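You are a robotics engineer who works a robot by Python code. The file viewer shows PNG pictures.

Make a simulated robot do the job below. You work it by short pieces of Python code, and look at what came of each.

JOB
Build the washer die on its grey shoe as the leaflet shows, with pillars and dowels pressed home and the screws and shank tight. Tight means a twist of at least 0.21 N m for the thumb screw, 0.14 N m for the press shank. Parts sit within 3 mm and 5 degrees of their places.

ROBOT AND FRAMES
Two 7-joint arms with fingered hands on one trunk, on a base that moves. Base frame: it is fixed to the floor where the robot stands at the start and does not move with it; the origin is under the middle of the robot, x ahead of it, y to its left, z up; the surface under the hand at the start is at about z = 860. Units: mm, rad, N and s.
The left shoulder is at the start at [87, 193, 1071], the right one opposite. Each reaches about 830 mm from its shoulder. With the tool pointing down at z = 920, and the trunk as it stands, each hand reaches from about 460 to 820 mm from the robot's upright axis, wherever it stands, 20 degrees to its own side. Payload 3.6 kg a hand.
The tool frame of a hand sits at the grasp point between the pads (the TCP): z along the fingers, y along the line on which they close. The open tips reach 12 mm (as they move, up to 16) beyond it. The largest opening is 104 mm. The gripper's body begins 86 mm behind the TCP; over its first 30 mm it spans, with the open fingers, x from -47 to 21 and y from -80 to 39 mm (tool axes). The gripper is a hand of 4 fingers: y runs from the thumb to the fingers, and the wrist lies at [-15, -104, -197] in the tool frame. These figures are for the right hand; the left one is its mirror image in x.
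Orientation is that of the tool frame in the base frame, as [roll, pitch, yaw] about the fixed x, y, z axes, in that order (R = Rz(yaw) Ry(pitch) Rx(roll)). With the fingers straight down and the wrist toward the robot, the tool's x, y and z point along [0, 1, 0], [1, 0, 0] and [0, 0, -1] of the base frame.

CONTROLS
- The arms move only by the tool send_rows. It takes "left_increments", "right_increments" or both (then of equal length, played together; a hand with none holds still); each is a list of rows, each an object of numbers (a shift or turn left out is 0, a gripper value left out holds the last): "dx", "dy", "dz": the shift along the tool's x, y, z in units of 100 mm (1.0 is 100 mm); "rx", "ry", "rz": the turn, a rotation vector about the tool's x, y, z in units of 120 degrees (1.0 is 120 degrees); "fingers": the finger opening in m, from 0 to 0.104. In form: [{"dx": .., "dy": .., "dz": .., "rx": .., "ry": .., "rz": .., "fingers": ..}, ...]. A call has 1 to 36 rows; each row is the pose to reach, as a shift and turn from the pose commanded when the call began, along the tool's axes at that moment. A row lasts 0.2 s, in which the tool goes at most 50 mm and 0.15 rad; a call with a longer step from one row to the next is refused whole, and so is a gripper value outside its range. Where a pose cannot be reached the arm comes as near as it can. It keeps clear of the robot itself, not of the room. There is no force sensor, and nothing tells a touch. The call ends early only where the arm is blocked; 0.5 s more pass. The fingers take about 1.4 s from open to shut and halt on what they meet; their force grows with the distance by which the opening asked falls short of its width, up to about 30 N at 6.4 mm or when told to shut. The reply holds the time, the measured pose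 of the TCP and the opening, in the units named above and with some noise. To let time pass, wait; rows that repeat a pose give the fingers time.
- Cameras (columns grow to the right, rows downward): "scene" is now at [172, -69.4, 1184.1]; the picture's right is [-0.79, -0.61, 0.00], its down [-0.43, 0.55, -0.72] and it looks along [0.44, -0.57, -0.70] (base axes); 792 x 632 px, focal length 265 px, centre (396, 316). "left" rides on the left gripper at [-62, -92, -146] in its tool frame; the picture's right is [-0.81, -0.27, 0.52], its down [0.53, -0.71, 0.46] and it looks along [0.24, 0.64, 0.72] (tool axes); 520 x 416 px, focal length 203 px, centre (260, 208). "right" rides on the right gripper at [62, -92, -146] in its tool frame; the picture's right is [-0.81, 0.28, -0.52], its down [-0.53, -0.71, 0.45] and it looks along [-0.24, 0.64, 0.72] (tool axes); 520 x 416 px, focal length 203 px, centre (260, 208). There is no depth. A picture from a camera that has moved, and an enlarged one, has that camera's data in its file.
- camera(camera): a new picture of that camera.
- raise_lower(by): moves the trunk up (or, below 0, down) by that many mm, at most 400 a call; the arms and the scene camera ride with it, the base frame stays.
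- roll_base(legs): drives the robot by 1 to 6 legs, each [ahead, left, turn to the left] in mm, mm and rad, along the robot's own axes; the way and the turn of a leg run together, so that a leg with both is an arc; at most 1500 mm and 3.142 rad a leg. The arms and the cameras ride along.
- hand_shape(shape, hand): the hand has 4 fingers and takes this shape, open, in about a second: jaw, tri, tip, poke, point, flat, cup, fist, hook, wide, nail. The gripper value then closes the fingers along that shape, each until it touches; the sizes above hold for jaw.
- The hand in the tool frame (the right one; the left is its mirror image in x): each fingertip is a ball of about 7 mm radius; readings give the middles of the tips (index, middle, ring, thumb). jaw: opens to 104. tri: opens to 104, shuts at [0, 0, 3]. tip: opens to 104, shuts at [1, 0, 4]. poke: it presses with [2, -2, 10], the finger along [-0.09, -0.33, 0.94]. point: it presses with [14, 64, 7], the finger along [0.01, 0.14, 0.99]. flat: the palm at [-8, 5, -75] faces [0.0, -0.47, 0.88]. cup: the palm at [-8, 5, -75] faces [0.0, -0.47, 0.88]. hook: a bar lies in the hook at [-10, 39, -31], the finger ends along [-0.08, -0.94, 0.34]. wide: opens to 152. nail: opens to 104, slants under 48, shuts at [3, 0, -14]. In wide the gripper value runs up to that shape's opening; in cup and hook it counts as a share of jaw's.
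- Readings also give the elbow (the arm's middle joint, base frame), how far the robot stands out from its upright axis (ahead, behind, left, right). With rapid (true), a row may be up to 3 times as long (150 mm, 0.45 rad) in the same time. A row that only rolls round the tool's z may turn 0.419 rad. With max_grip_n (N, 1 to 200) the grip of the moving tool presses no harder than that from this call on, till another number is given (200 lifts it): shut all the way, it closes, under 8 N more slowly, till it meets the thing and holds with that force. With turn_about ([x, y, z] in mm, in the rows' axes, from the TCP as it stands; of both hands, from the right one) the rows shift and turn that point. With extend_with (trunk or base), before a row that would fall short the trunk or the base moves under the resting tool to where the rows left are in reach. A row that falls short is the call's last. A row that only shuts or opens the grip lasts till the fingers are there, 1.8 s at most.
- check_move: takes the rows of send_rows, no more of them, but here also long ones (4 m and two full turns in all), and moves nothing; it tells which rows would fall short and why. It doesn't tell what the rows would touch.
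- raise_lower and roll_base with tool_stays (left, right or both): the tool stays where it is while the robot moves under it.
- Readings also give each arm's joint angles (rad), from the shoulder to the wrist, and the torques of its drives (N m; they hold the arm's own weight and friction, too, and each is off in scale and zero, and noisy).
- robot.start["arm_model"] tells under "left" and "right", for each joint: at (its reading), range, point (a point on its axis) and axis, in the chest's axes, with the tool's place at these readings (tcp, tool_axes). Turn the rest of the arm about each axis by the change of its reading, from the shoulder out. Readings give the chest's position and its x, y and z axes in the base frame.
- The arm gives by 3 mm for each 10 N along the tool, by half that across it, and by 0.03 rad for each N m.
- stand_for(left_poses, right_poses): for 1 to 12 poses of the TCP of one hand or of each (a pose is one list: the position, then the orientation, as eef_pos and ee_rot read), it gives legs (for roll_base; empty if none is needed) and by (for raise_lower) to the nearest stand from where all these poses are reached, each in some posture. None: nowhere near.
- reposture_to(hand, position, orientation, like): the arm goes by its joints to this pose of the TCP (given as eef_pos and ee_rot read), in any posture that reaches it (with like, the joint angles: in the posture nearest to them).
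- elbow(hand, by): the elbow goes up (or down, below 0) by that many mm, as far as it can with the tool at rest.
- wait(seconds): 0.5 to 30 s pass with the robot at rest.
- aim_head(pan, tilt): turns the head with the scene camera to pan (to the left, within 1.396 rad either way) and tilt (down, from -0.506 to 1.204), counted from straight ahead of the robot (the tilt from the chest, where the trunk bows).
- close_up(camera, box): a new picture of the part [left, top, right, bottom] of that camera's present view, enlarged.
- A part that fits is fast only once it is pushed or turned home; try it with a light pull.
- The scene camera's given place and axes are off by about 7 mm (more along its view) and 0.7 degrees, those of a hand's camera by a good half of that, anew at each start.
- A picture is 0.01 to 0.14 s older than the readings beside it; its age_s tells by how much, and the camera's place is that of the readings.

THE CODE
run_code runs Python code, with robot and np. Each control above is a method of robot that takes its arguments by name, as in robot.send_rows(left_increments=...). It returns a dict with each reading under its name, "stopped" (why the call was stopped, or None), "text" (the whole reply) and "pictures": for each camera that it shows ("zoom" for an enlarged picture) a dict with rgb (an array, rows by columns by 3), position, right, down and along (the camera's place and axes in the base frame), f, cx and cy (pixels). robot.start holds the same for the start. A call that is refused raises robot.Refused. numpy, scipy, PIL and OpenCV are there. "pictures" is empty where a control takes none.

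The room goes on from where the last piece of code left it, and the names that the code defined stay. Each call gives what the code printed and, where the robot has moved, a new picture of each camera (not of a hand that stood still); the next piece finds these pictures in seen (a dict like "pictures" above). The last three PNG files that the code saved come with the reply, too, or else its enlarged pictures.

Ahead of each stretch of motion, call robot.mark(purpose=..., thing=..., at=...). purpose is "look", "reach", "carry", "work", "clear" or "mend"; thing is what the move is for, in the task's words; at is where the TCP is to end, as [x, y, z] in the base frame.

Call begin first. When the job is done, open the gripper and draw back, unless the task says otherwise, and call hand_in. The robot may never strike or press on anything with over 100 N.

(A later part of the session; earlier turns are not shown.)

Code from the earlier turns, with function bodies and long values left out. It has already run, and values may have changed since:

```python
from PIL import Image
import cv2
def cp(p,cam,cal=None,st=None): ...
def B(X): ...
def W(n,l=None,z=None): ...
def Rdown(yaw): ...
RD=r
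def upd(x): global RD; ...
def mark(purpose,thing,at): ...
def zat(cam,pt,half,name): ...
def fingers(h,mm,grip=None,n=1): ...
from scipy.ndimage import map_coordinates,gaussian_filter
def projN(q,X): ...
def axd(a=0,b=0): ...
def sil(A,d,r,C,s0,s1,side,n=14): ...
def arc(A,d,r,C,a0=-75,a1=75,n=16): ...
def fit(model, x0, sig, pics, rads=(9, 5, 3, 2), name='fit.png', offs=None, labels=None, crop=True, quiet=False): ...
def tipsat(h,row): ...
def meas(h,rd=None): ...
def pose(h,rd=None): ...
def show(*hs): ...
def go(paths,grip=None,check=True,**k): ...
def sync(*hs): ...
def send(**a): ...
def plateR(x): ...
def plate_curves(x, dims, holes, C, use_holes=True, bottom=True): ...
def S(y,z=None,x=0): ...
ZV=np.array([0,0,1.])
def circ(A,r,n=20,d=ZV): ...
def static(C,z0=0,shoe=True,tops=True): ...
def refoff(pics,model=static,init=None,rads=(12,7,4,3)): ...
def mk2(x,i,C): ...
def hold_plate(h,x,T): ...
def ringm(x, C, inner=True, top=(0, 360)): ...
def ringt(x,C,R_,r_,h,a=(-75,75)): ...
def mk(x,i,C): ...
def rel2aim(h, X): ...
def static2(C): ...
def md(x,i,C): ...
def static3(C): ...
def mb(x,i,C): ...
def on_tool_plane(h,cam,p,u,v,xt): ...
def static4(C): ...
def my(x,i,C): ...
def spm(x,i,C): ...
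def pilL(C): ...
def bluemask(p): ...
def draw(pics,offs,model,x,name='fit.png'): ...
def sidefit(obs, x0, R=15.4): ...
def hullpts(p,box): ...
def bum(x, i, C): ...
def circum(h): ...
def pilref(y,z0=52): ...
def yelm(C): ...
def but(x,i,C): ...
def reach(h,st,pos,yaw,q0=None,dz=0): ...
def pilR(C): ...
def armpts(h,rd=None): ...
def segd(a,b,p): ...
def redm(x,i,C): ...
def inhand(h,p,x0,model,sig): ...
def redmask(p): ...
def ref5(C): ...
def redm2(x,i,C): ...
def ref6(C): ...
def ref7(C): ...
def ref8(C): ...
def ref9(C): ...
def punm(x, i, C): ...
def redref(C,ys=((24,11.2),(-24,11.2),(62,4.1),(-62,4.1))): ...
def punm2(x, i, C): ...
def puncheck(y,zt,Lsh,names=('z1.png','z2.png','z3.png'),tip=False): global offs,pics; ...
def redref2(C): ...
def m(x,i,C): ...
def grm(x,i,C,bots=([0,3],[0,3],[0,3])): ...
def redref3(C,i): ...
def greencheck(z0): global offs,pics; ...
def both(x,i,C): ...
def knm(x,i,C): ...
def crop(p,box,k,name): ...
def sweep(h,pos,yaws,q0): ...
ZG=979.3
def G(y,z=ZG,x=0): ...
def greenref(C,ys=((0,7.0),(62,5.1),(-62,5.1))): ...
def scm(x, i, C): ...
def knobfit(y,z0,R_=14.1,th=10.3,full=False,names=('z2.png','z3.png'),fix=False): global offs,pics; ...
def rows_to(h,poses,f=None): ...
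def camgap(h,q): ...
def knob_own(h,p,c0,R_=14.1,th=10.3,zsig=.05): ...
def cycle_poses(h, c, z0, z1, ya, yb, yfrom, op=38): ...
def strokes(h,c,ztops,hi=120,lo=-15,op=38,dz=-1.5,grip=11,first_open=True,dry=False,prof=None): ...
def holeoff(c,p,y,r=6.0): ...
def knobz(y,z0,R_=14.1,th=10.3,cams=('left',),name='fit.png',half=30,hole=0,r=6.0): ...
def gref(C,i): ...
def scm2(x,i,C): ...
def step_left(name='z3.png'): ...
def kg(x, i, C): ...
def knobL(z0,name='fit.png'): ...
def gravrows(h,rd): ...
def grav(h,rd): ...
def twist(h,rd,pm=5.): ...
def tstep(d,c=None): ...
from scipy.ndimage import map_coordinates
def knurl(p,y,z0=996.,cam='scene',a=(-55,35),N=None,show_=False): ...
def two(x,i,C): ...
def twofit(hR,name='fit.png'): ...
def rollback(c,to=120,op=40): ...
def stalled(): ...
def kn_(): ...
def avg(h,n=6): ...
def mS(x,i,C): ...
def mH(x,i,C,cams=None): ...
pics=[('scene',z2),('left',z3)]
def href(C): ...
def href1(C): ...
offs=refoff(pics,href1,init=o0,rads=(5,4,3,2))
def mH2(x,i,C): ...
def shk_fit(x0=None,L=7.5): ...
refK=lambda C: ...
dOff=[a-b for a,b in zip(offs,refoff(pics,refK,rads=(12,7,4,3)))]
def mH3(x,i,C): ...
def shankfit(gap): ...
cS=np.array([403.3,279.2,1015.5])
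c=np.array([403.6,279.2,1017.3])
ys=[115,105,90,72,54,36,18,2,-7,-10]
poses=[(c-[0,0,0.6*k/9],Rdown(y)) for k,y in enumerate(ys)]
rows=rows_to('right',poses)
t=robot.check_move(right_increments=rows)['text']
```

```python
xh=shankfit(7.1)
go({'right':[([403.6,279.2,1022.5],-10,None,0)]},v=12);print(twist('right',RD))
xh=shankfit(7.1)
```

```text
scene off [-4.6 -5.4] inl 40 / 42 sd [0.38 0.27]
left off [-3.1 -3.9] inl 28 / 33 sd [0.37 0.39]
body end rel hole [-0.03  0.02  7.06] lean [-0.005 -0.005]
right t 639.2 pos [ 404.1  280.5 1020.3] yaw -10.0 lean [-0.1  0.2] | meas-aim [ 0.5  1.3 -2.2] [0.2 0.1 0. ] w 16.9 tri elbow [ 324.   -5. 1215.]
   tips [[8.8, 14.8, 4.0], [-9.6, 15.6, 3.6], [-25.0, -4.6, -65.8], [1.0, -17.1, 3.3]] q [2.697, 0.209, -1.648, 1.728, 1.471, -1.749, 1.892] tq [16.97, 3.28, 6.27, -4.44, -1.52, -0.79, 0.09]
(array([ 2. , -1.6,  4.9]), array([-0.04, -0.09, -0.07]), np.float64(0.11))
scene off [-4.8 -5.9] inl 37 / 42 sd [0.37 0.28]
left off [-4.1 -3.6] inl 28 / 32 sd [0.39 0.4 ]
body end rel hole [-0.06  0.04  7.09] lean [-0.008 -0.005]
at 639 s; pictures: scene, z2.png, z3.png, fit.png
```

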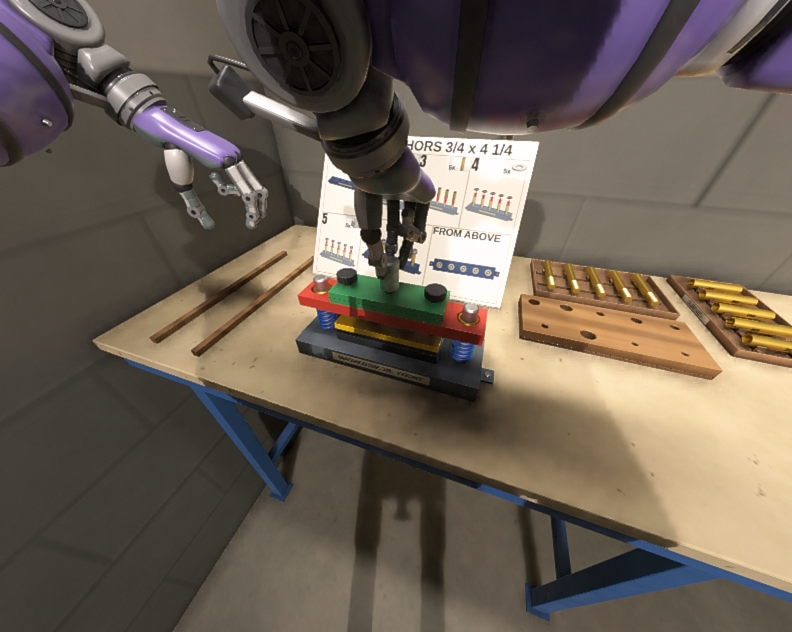

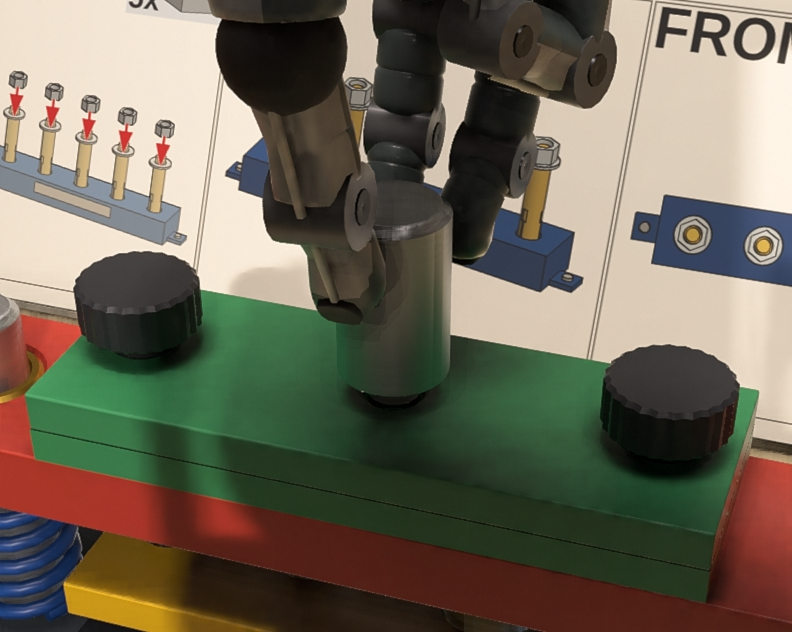

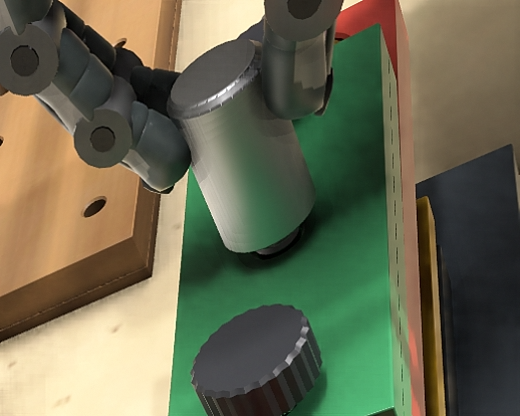

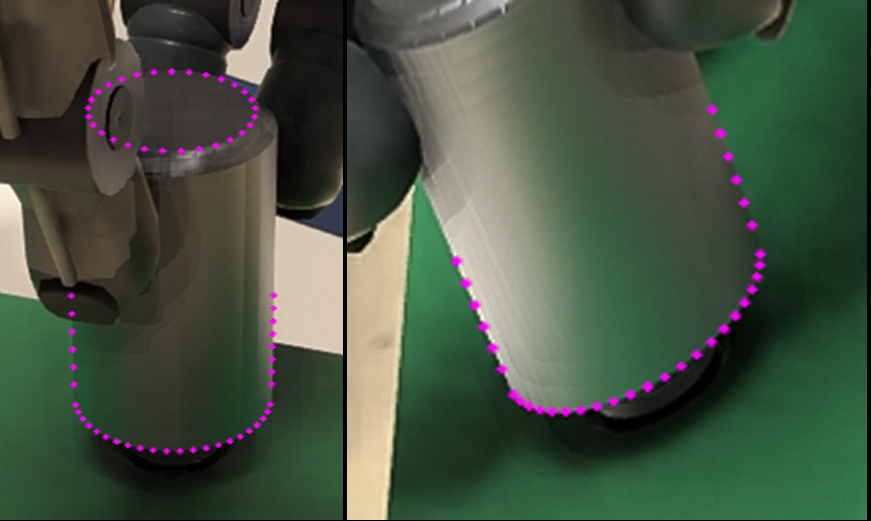

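```python
cxy=[403.8,279.7]
gap=7.07
mark('work','press shank',[*cxy,1012])
strokes('right',cxy,[ZG+40+gap,ZG+40+gap-0.6],hi=120,lo=-10,op=35,dz=-7,grip=10)
print(twist('right',RD),circum('right'))
xh=shankfit(gap-1.2);gap=xh[2]-ZG
```

```text
right t 650.1 pos [ 403.8  279.1 1017.8] yaw -10.0 lean [0.3 0. ] | meas-aim [-0.  -0.6 -0.6] [ 0.  -0.3  0. ] w 17.8 tri elbow [ 327.   -6. 1214.]
   tips [[7.8, 15.4, 5.0], [-9.4, 14.3, 3.0], [-25.1, -4.3, -66.5], [-0.4, -18.7, 3.1]] q [2.684, 0.208, -1.649, 1.733, 1.456, -1.754, 1.897] tq [15.58, 2.44, 5.39, -4.19, -1.33, -0.33, 0.13]
took 10.9
(array([3. , 0.2, 0.9]), array([-0.05, -0.08, -0.07]), np.float64(0.11)) (array([ 0.201, -0.809]), np.float64(17.901404569072877))
scene off [-4.4 -5.9] inl 35 / 42 sd [0.37 0.27]
left off [-3.8 -3.5] inl 29 / 33 sd [0.4  0.38]
body end rel hole [-0.09  0.1   5.8 ] lean [ 0.005 -0.014]
at 650 s; pictures: scene, z2.png, z3.png, fit.png
```

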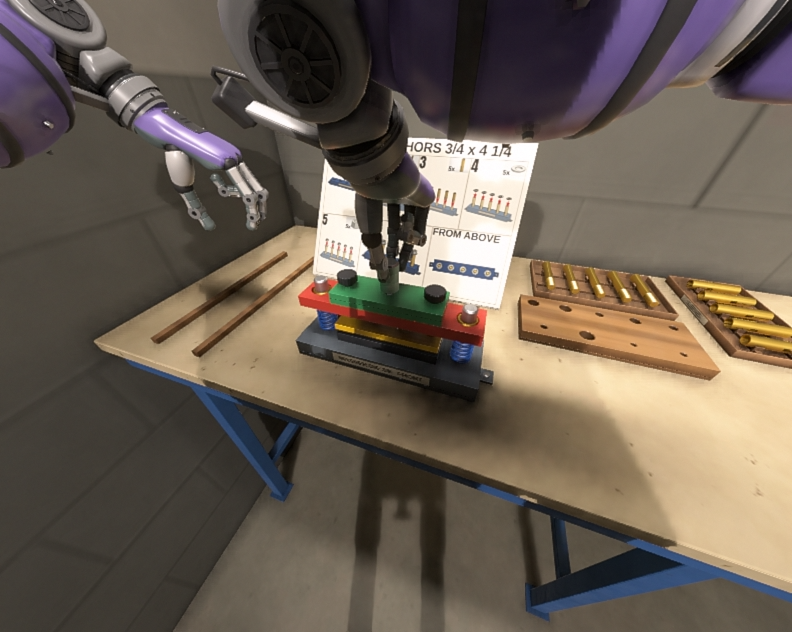

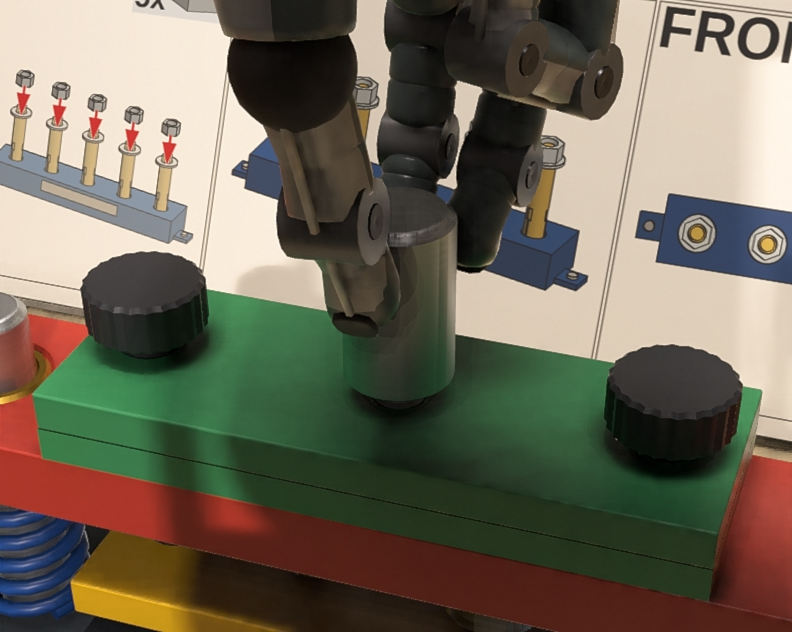

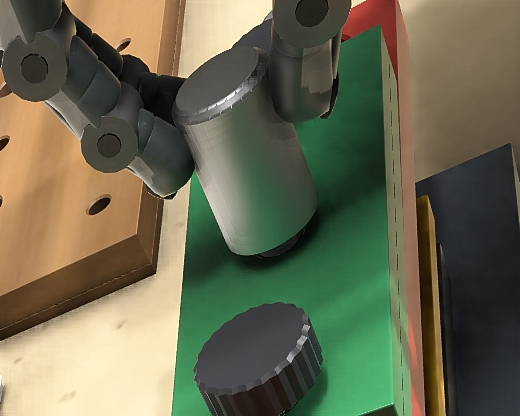

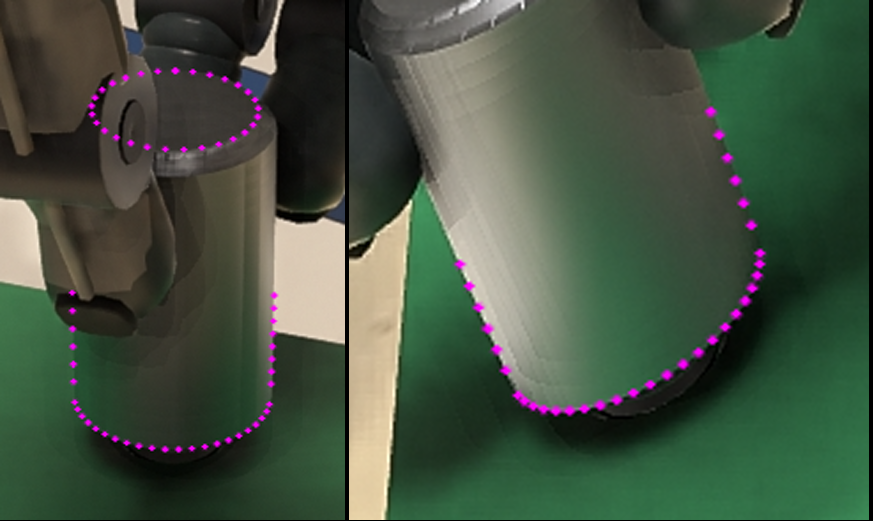

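```python
for k in range(3):
    strokes('right',cxy,[ZG+40+gap,ZG+40+gap-0.63],hi=120,lo=-10,op=35,dz=-7,grip=10)
    print(twist('right',RD),circum('right'))
    xh=shankfit(gap-1.27);g2=xh[2]-ZG
    adv=gap-g2;gap=g2
    if adv<0.8 or adv>1.8: print('odd advance',adv);break
```

```text
right t 661.0 pos [ 403.4  279.3 1018.2] yaw -9.9 lean [0.2 0.1] | meas-aim [-0.4 -0.4  1.1] [ 0.1 -0.2  0.1] w 19.1 tri elbow [ 331.   -7. 1215.]
   tips [[8.9, 15.5, 4.0], [-9.4, 14.3, 3.0], [-25.0, -4.2, -65.1], [-0.4, -18.7, 3.1]] q [2.674, 0.209, -1.641, 1.735, 1.449, -1.759, 1.897] tq [15.98, 2.82, 5.5, -4.54, -1.39, -0.23, 0.16]
took 10.9
(array([3.6, 0.7, 1.4]), array([-0.03,  0.04, -0.07]), np.float64(0.11)) (array([ 0.77 , -0.654]), np.float64(18.08422158164056))
scene off [-3.8 -7.3] inl 37 / 42 sd [0.39 0.26]
left off [-5.8 -3.3] inl 29 / 33 sd [0.41 0.39]
body end rel hole [-0.19  0.07  4.63] lean [ 0.006 -0.006]
right t 672.3 pos [ 402.9  277.9 1016.2] yaw -9.8 lean [ 0.3 -0.1] | meas-aim [-0.9 -1.8  0.3] [-0.1 -0.3  0.2] w 18.4 tri elbow [ 325.   -7. 1220.]
   tips [[8.9, 15.5, 4.0], [-8.5, 13.8, 3.3], [-25.0, -4.4, -66.0], [-0.4, -18.7, 3.1]] q [2.717, 0.204, -1.691, 1.738, 1.484, -1.712, 1.902] tq [15.62, 2.07, 5.46, -4.37, -1.3, -0.25, 0.16]
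took 11.3
(array([2.5, 0.8, 1.2]), array([-0.07, -0.09, -0.1 ]), np.float64(0.11)) (array([ 1.72 , -0.912]), np.float64(17.913802955809743))
scene off [-4.5 -5.9] inl 34 / 42 sd [0.36 0.28]
left off [-3.9 -3.8] inl 29 / 32 sd [0.41 0.38]
body end rel hole [-0.09  0.13  3.35] lean [ 0.004 -0.015]
right t 683.2 pos [ 403.2  279.3 1015.4] yaw -10.2 lean [0.3 0.1] | meas-aim [-0.6 -0.4  0.8] [ 0.1 -0.3 -0.2] w 17.1 tri elbow [ 325.   -3. 1219.]
   tips [[9.5, 13.7, 3.8], [-8.5, 13.8, 3.3], [-25.0, -4.6, -66.0], [-1.8, -19.2, 2.7]] q [2.7, 0.206, -1.676, 1.737, 1.471, -1.726, 1.909] tq [15.16, 1.69, 5.44, -3.94, -0.77, -0.3, -0.02]
took 10.9
(array([ 1.1, -0. ,  0.5]), array([-0.09,  0.05,  0.  ]), np.float64(0.11)) (array([ 0.415, -1.57 ]), np.float64(17.76842758836083))
scene off [-5.1 -5.6] inl 38 / 42 sd [0.37 0.26]
left off [-3.3 -3.5] inl 30 / 32 sd [0.38 0.4 ]
body end rel hole [-0.06  0.11  2.22] lean [ 0.001 -0.014]
at 683 s; pictures: scene, right, z2.png, z3.png, fit.png
```

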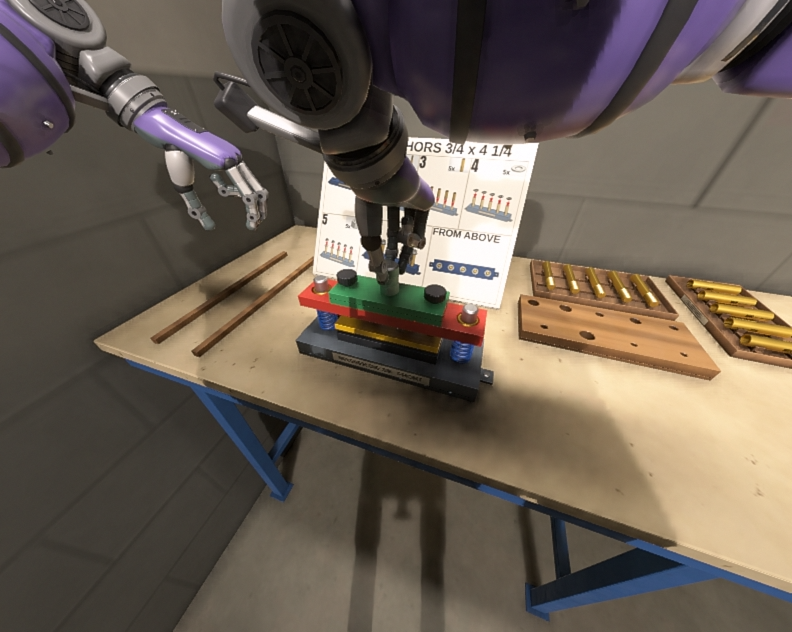

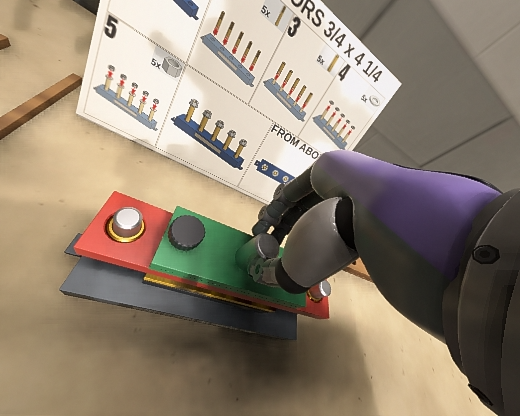

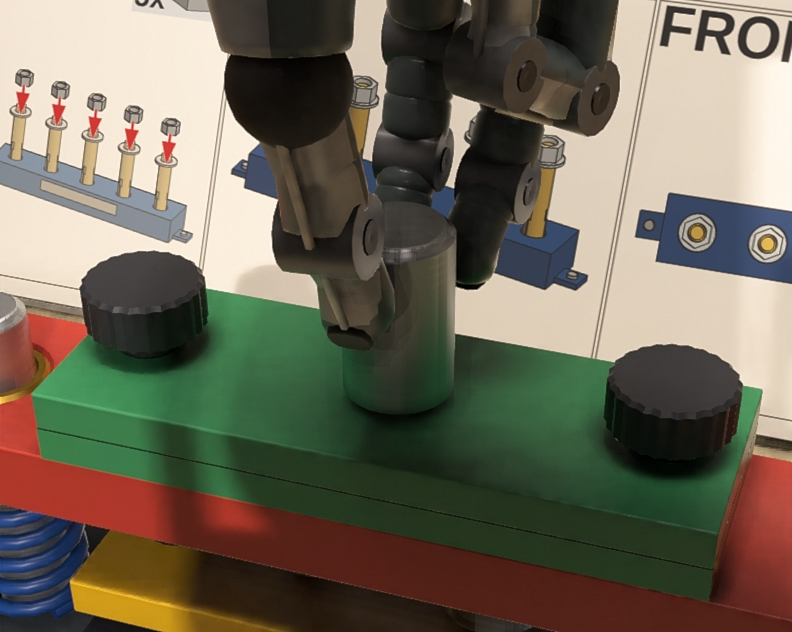

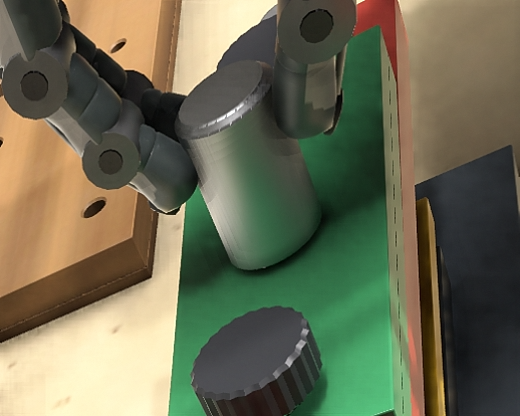

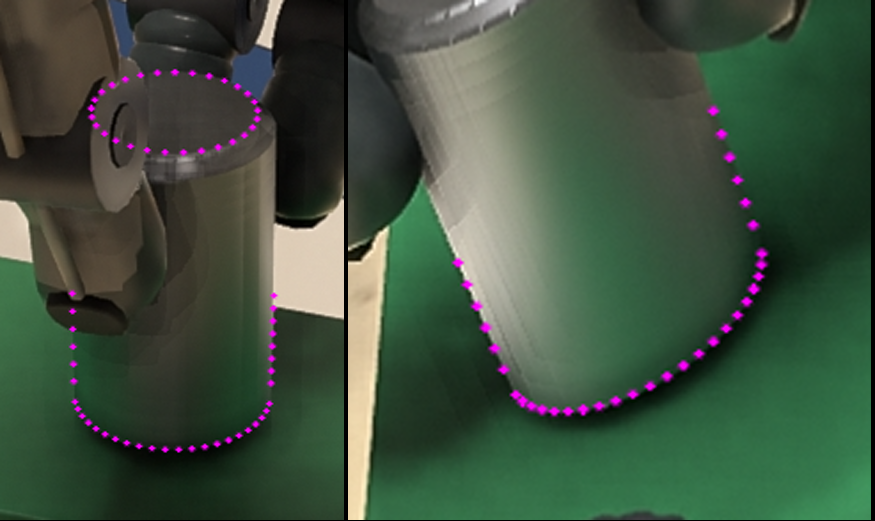

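```python
strokes('right',cxy,[ZG+40+gap,ZG+40+gap-0.6],hi=120,lo=-10,op=35,dz=-7,grip=10)
print(twist('right',RD),circum('right'))
xh=shankfit(gap-1.2);gap=xh[2]-ZG
```

```text
right t 693.6 pos [ 404.7  278.3 1014.2] yaw -10.0 lean [0.4 0.1] | meas-aim [ 0.9 -1.4  0.7] [ 0.1 -0.4 -0. ] w 16.2 tri elbow [ 327.   -9. 1216.]
   tips [[8.5, 14.6, 4.0], [-8.5, 13.8, 3.3], [-24.7, -4.1, -66.0], [-1.0, -18.5, 3.2]] q [2.691, 0.208, -1.672, 1.744, 1.459, -1.73, 1.908] tq [15.66, 2.74, 5.44, -4.36, -1.56, -0.39, 0.17]
took 10.4
(array([3.6, 0.3, 1.4]), array([-0.04, -0.14, -0.08]), np.float64(0.11)) (array([ 0.719, -1.08 ]), np.float64(17.50452269282542))
scene off [-4.  -6.5] inl 39 / 42 sd [0.38 0.26]
left off [-5.  -3.3] inl 30 / 33 sd [0.37 0.37]
body end rel hole [-0.1   0.17  1.18] lean [ 0.001 -0.02 ]
at 694 s; pictures: scene, z2.png, z3.png, fit.png
```

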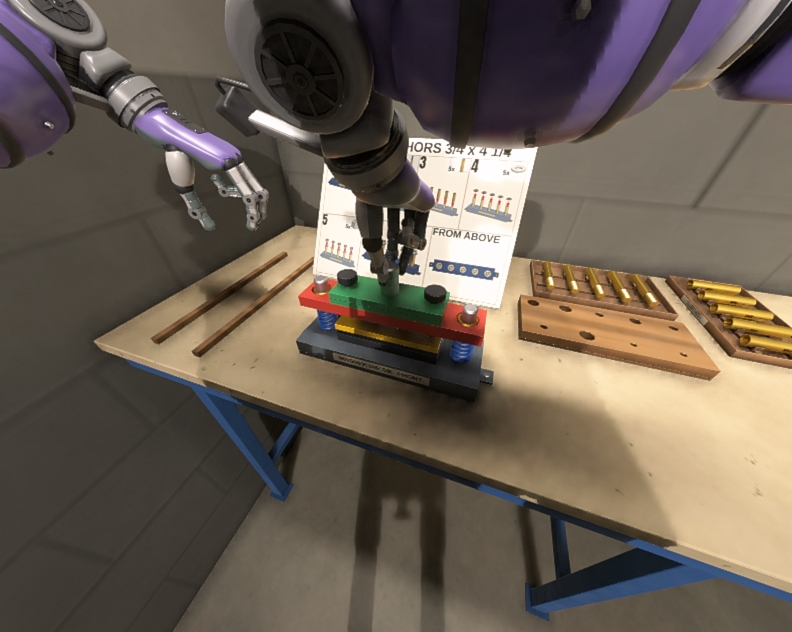

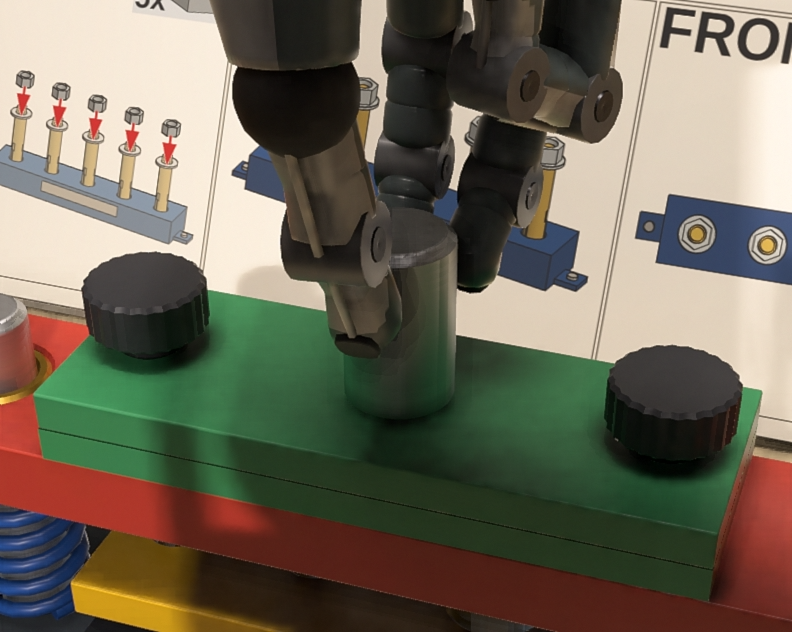

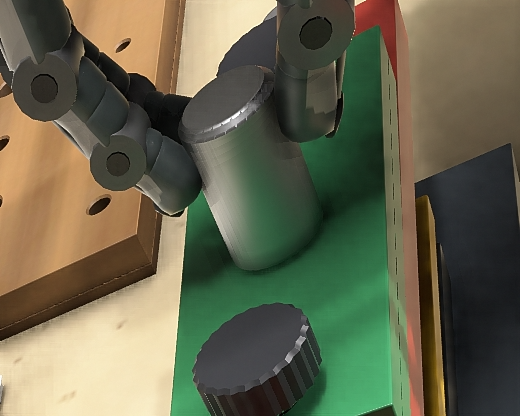

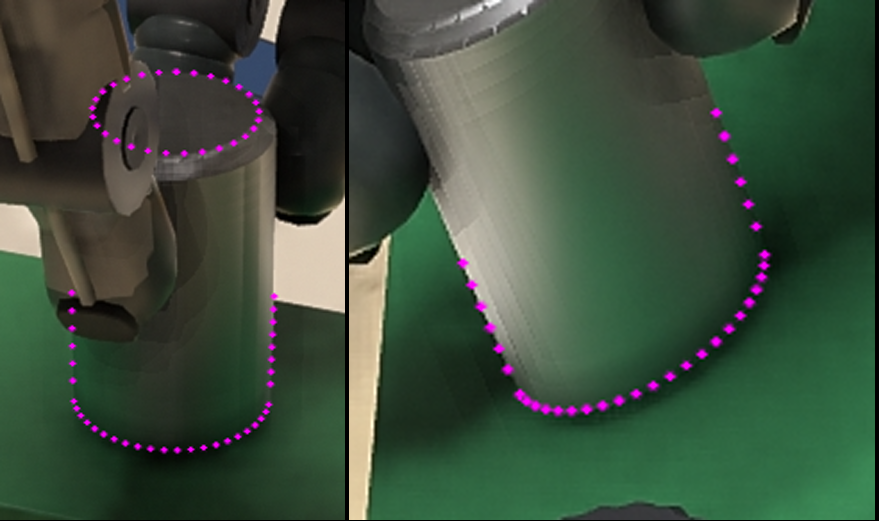

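```python
cS=np.array([*cxy,ZG+40+gap-7.3])
rollback(cS,to=120,op=35)
xh=shankfit(gap)
fingers('right',0,grip=14)
if RD['right_gripper_width']>21: upd(robot.wait(seconds=0.5));show('right')
for k in range(8):
    tstep(16,cS)
    if stalled(): print('stalled');break
xh=shankfit(gap-0.5)
```

```text
right t 696.4 pos [ 404.5  278.1 1014.3] yaw 120.3 lean [0.  0.4] | meas-aim [ 0.7 -1.6  1.1] [ 0.4 -0.   0.3] w 36.8 tri elbow [ 365.  -57. 1109.]
   tips [[9.5, 25.4, 4.3], [-9.1, 23.7, 4.0], [-24.5, -7.1, -55.0], [-0.2, -26.0, 2.8]] q [2.309, 0.394, -1.285, 1.379, 2.091, -1.456, -0.763] tq [17.32, -0.21, 6.47, -0.95, 0.43, 0.35, 0.04]
scene off [-4.6 -6.2] inl 37 / 42 sd [0.38 0.28]
left off [-4.3 -3.9] inl 26 / 33 sd [0.38 0.38]
body end rel hole [-0.45 -0.05  0.58] lean [ 0.013 -0.013]
right t 698.1 pos [ 404.6  278.6 1014. ] yaw 120.1 lean [0.  0.1] | meas-aim [ 0.8 -1.1  0.8] [ 0.1 -0.   0.1] w 18.6 tri elbow [ 368.  -53. 1108.]
   tips [[8.5, 15.9, 4.2], [-9.2, 16.2, 4.0], [-25.4, -6.5, -59.4], [0.1, -16.6, 2.7]] q [2.309, 0.393, -1.286, 1.379, 2.087, -1.454, -0.756] tq [17.11, 0.47, 6.44, -0.92, 0.37, 0.12, 0.03]
yaw 104 lag 0.06 off [ 0.2 -0.1  0.6] (array([ 1.6, -1.4,  0.5]), array([-0.01,  0.1 ,  0.09])) 17.9 [[9.4, 15.9], [-9.0, 15.4], [0.8, -16.6]]
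yaw 88 lag 0.08 off [ 0.3 -0.4  0.4] (array([ 0.7,  0.5, -0.2]), array([ 0.03, -0.06, -0.04])) 18.5 [[9.4, 15.9], [-9.0, 15.4], [0.6, -17.1]]
yaw 72 lag 0.03 off [ 0.8 -0.2  0.6] (array([2.2, 0.4, 2.4]), array([ 0.01, -0.  , -0.04])) 18.4 [[9.4, 15.9], [-8.8, 14.9], [1.3, -17.8]]
yaw 56 lag -0.18 off [ 0.2 -0.1  0.7] (array([ 1.6, -0.9,  3.6]), array([-0.07,  0.05,  0.  ])) 17.9 [[9.4, 15.9], [-8.0, 15.2], [-0.4, -18.0]]
yaw 40 lag 0.06 off [-1.2  1.5  1. ] (array([ 1.9, -2.9,  3. ]), array([-0.05, -0.1 , -0.2 ])) 16.8 [[9.1, 14.8], [-8.8, 14.9], [-2.4, -17.1]]
stalled
scene off [-3.2 -6.4] inl 40 / 42 sd [0.38 0.26]
left off [-5.7 -3.2] inl 31 / 32 sd [0.41 0.38]
body end rel hole [-0.26 -0.06  0.7 ] lean [-0.004  0.022]
at 703 s; pictures: scene, right, z2.png, z3.png, fit.png
```

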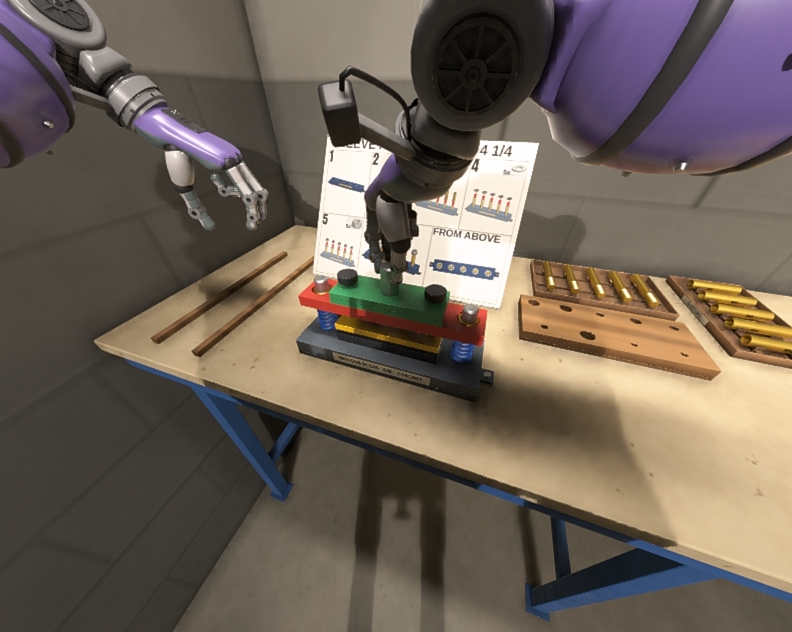

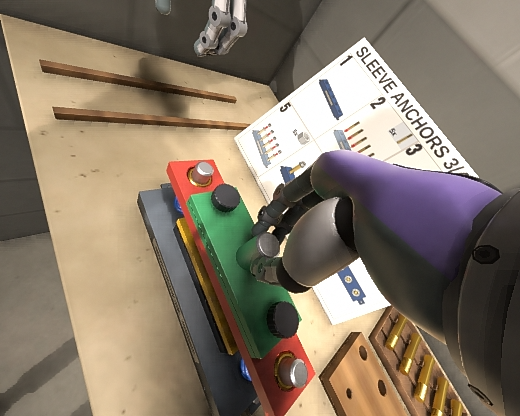

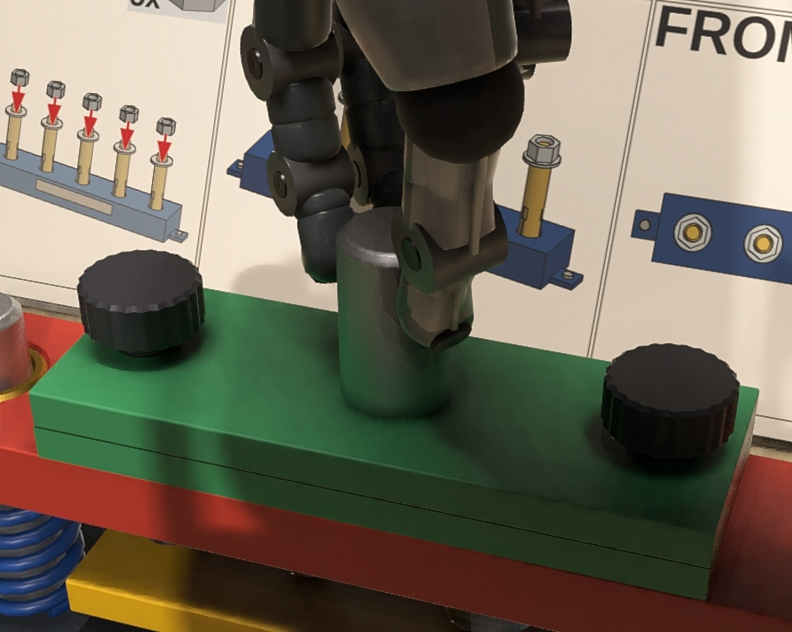

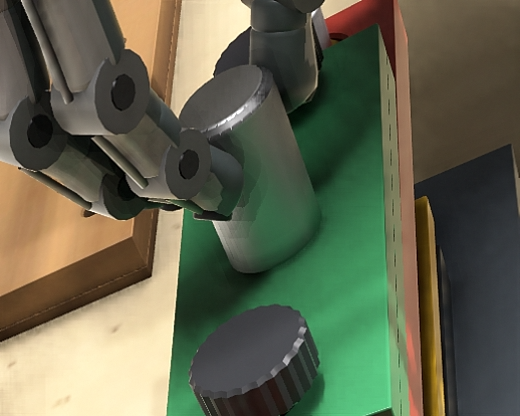

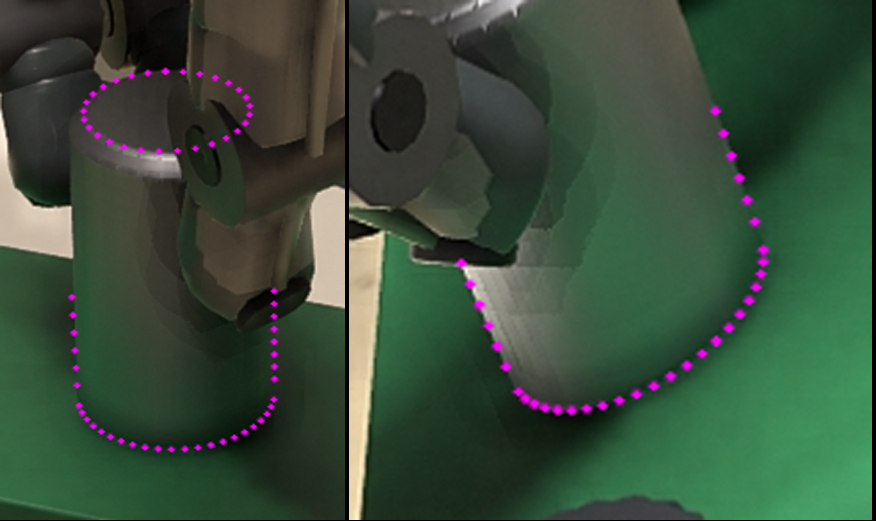

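```python
def ring(cam='right',name='z3.png'):
    Z=zat(cam,[403.8,279.3,1018],20,'z1.png');q=cp(Z,cam)
    x=fit(lambda x,i,C:[arc(np.array(x),ZV,9.87,C,-180,180,40)],[403.8,279.3,1020.3],[3,3,.05],[(cam,Z)],rads=(16,10,7,5,3,2),quiet=True,name=None)
    an=np.radians(np.arange(0,360,0.5));rows=[]
    for s in np.linspace(-1,4,41):
        r=9.87+min(s,2.63);dz=max(s,0)
        uv=projN(q,x+np.c_[r*np.cos(an),r*np.sin(an),-dz+0*an]);rows.append(map_coordinates(Z['rgb'].astype(float).mean(2),[uv[:,1]-.5,uv[:,0]-.5],order=1))
    return np.array(rows)
r0=ring();r0l=ring('left')
def showrings(rs,name='z3.png'):
    im=np.vstack([np.pad(np.clip(128+4*(r-gaussian_filter(r,(0,10),mode='wrap')),0,255),((0,3),(0,0))) for r in rs]).astype(np.uint8)
    Image.fromarray(cv2.resize(im,None,fx=2,fy=2,interpolation=cv2.INTER_CUBIC)).save(name)
showrings([r0,r0l])
z1=zat('right',[403.8,279.3,1012],20,'z1.png')
```

```text
at 703 s; pictures: z3.png, z1.png
```

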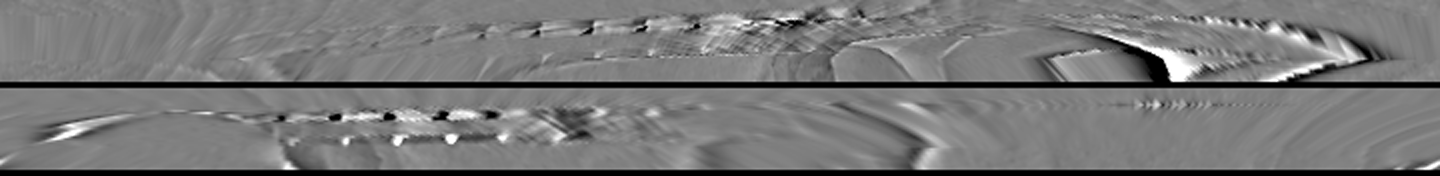

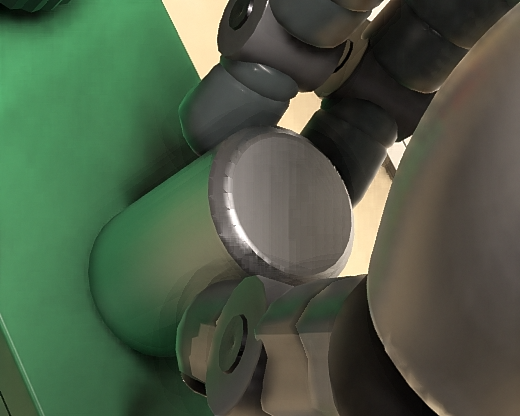

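```python
rs=[r0l];rr=[r0]
fingers('right',0,grip=40);print(twist('right',RD));rs.append(ring('left'));rr.append(ring())
for k in range(2):
    tstep(6,cS);rs.append(ring('left'));rr.append(ring())
    if twist('right',RD)[1][2]<-0.36 or np.linalg.norm(B(meas('right')[0]-pose('right')[0])[:2])>3.2: break
showrings([r[:,:400] for r in rs+rr])
```

```text
right t 703.3 pos [ 404.   280.  1013.5] yaw 40.1 lean [0.1 0. ] | meas-aim [0.2 0.3 0.3] [ 0.  -0.1  0.1] w 15.1 tri elbow [ 343.  -88. 1184.]
   tips [[8.1, 14.9, 5.2], [-10.9, 13.1, 3.4], [-26.2, -4.4, -64.8], [-2.2, -15.8, 2.0]] q [2.606, 0.482, -1.59, 1.899, 1.435, -1.278, 1.066] tq [16.15, 2.44, 7.22, -4.26, -1.27, -0.06, 0.08]
(array([ 2.2, -2.1,  3.7]), array([ 0.03, -0.06, -0.15]), np.float64(0.1))
yaw 34 lag 0.16 off [ 0.2 -1.6 -0.6] (array([2.6, 0.5, 1.9]), array([-0.04,  0.04, -0.23])) 13.5 [[11.3, 13.9], [-11.2, 13.8], [-2.2, -15.8]]
yaw 28 lag 0.08 off [ 0.3 -0.   0.9] (array([3.6, 1.6, 1.4]), array([-0.04,  0.06, -0.2 ])) 14.7 [[5.1, 15.6], [-11.2, 13.8], [-2.2, -15.8]]
at 705 s; pictures: scene, right, z1.png, z3.png
```

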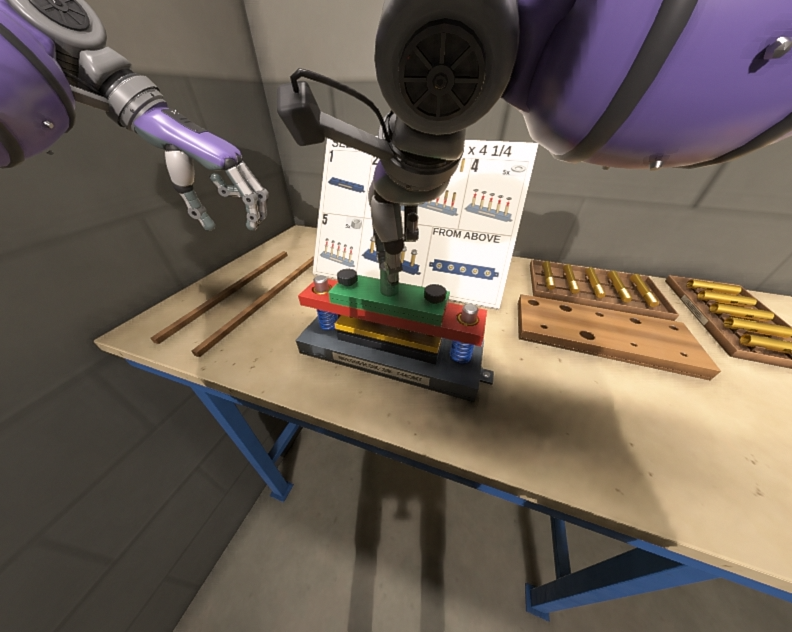

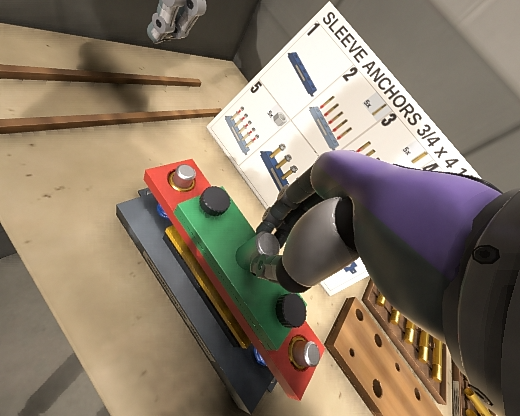

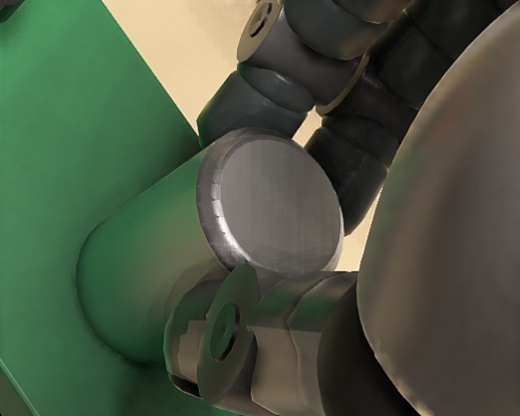

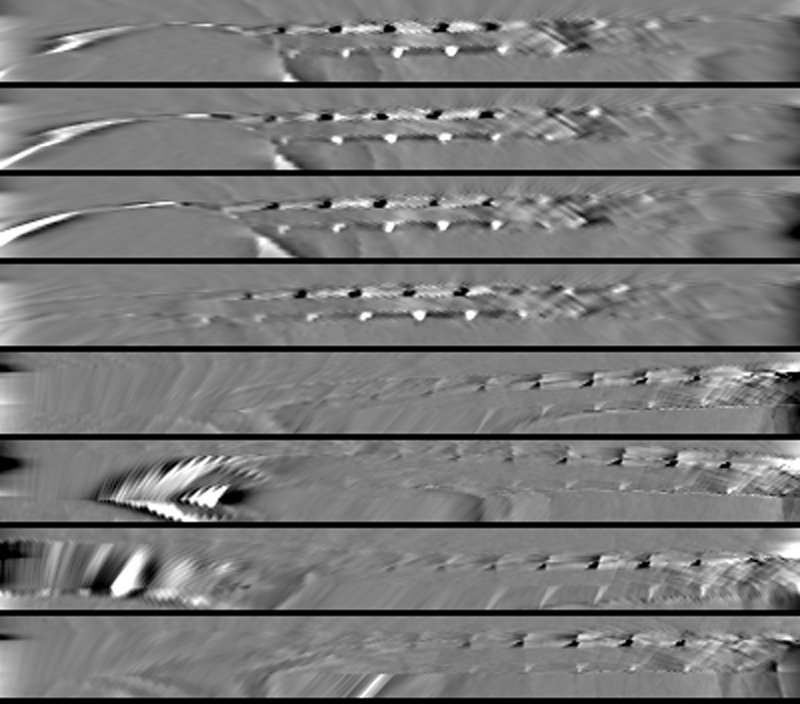

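```python
rs=rs[-1:]
for k in range(2):
    tstep(6,cS);rs.append(ring('left'))
    if twist('right',RD)[1][2]<-0.36 or np.linalg.norm(B(meas('right')[0]-pose('right')[0])[:2])>3.0: break
showrings([r[:,:400] for r in rs])
```

```text
yaw 22 lag 0.47 off [0.4 0.2 0.9] (array([4.1, 1.4, 1.6]), array([-0.06,  0.02, -0.3 ])) 14.6 [[6.2, 14.9], [-11.2, 13.8], [-3.2, -16.4]]
yaw 16 lag 0.34 off [-0.2  0.2  0.9] (array([1.6, 0.6, 1.2]), array([-0.03, -0.11, -0.29])) 14.5 [[6.2, 14.9], [-11.2, 13.8], [-3.2, -16.4]]
at 706 s; pictures: scene, right, z1.png, z3.png
```

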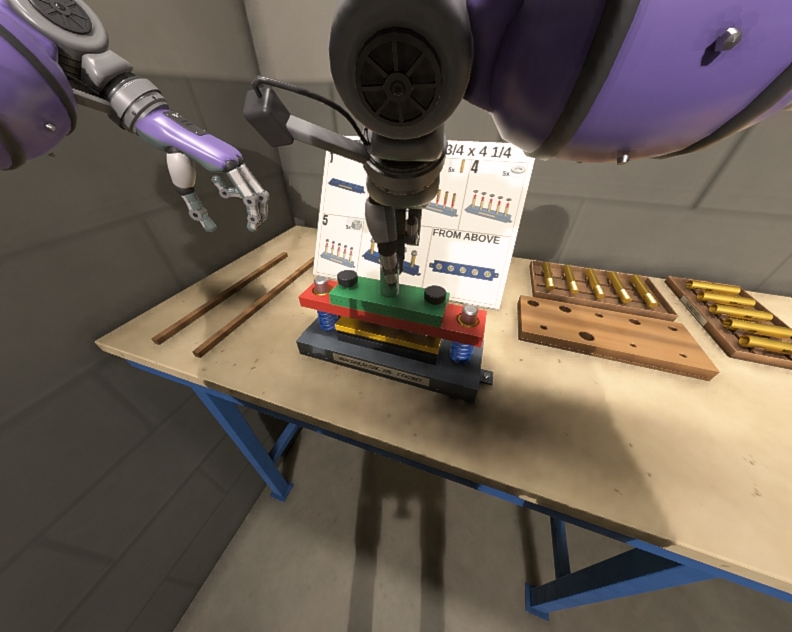

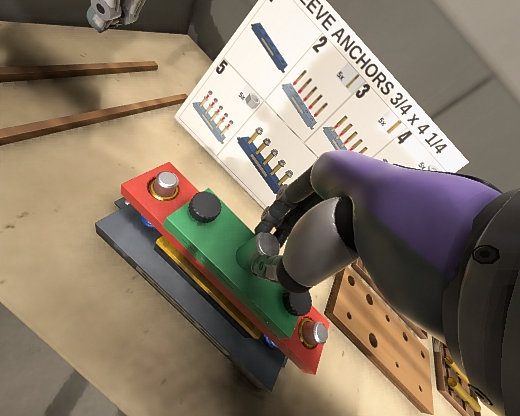

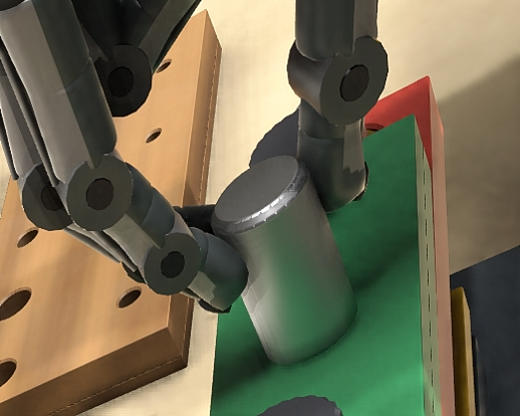

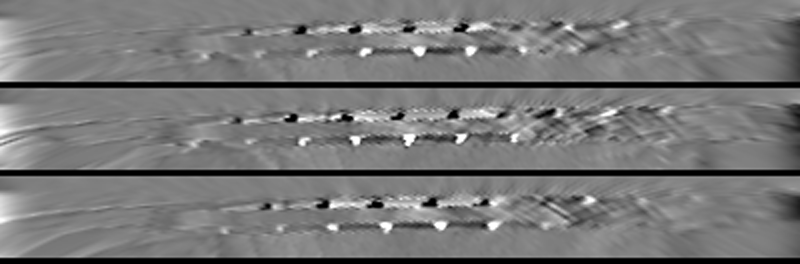

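```python
Z=zat('right',[403.8,279.3,1012],20,'z1.png')
def mT(x,i,C):
    T=np.array(x[:3]);return [arc(T,ZV,9.87,C,-180,180,36),arc(T-[0,0,39.5],ZV,12.5,C,-70,30,12)]
xt=fit(mT,[404,279,1020],[3,3,.05],[('right',Z)],rads=(16,10,7,5,3,2))
pm,Rm=meas('right');print('shank top in tool',np.round(Rm.T@(W(xt)-pm),1),circum('right'),twist('right',RD))
r_before=ring('left')
mark('clear','press shank',cS+[0,0,28])
fingers('right',40);print(twist('right',RD))
r_after=ring('left');showrings([r[:,:400] for r in (r_before,r_after)])
Z=zat('right',[403.8,250,1000],70,'z1.png')
Zk=zat('right',[404,218,992],25,'z2.png');kn=knob_own('right',Zk,[404.3,217.5,996])
Z=zat('right',[403.8,279.3,1012],20,'z1.png');xt=fit(mT,[404,279,1020],[3,3,.05],[('right',Z)],rads=(16,10,7,5,3,2),name=None)
```

```text
fit [ 400.236  280.198 1025.254] sd [0.196 0.072 0.272] med px 0.32
shank top in tool [  1.2  -3.1 -11.2] (array([-1.604,  0.182]), np.float64(16.65888956133105)) (array([1.6, 0.6, 1.2]), array([-0.03, -0.11, -0.29]), np.float64(0.11))
right t 707.8 pos [ 404.1  279.9 1014.2] yaw 15.9 lean [0.2 0.2] | meas-aim [0.3 0.2 1. ] [ 0.2 -0.2 -0.1] w 41.5 tri elbow [ 336.  -52. 1206.]
   tips [[8.1, 26.6, 3.8], [-9.5, 26.7, 4.4], [-24.6, -7.0, -55.6], [-0.2, -28.2, 3.6]] q [2.669, 0.36, -1.648, 1.873, 1.395, -1.484, 1.52] tq [14.48, 0.82, 6.17, -3.39, -0.63, 0.06, 0.02]
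(array([-0.1,  0.1,  0.3]), array([-0.03, -0.01, -0.01]), np.float64(0.11))
knob [402.3 215.6 996. ] in tool [-61.3 -19.5  17.9] vs aim [402.  215.4 995.2]
fit [ 400.093  279.148 1023.842] sd [0.192 0.081 0.271] med px 0.45
at 708 s; pictures: scene, right, z2.png, fit.png, z1.png
```

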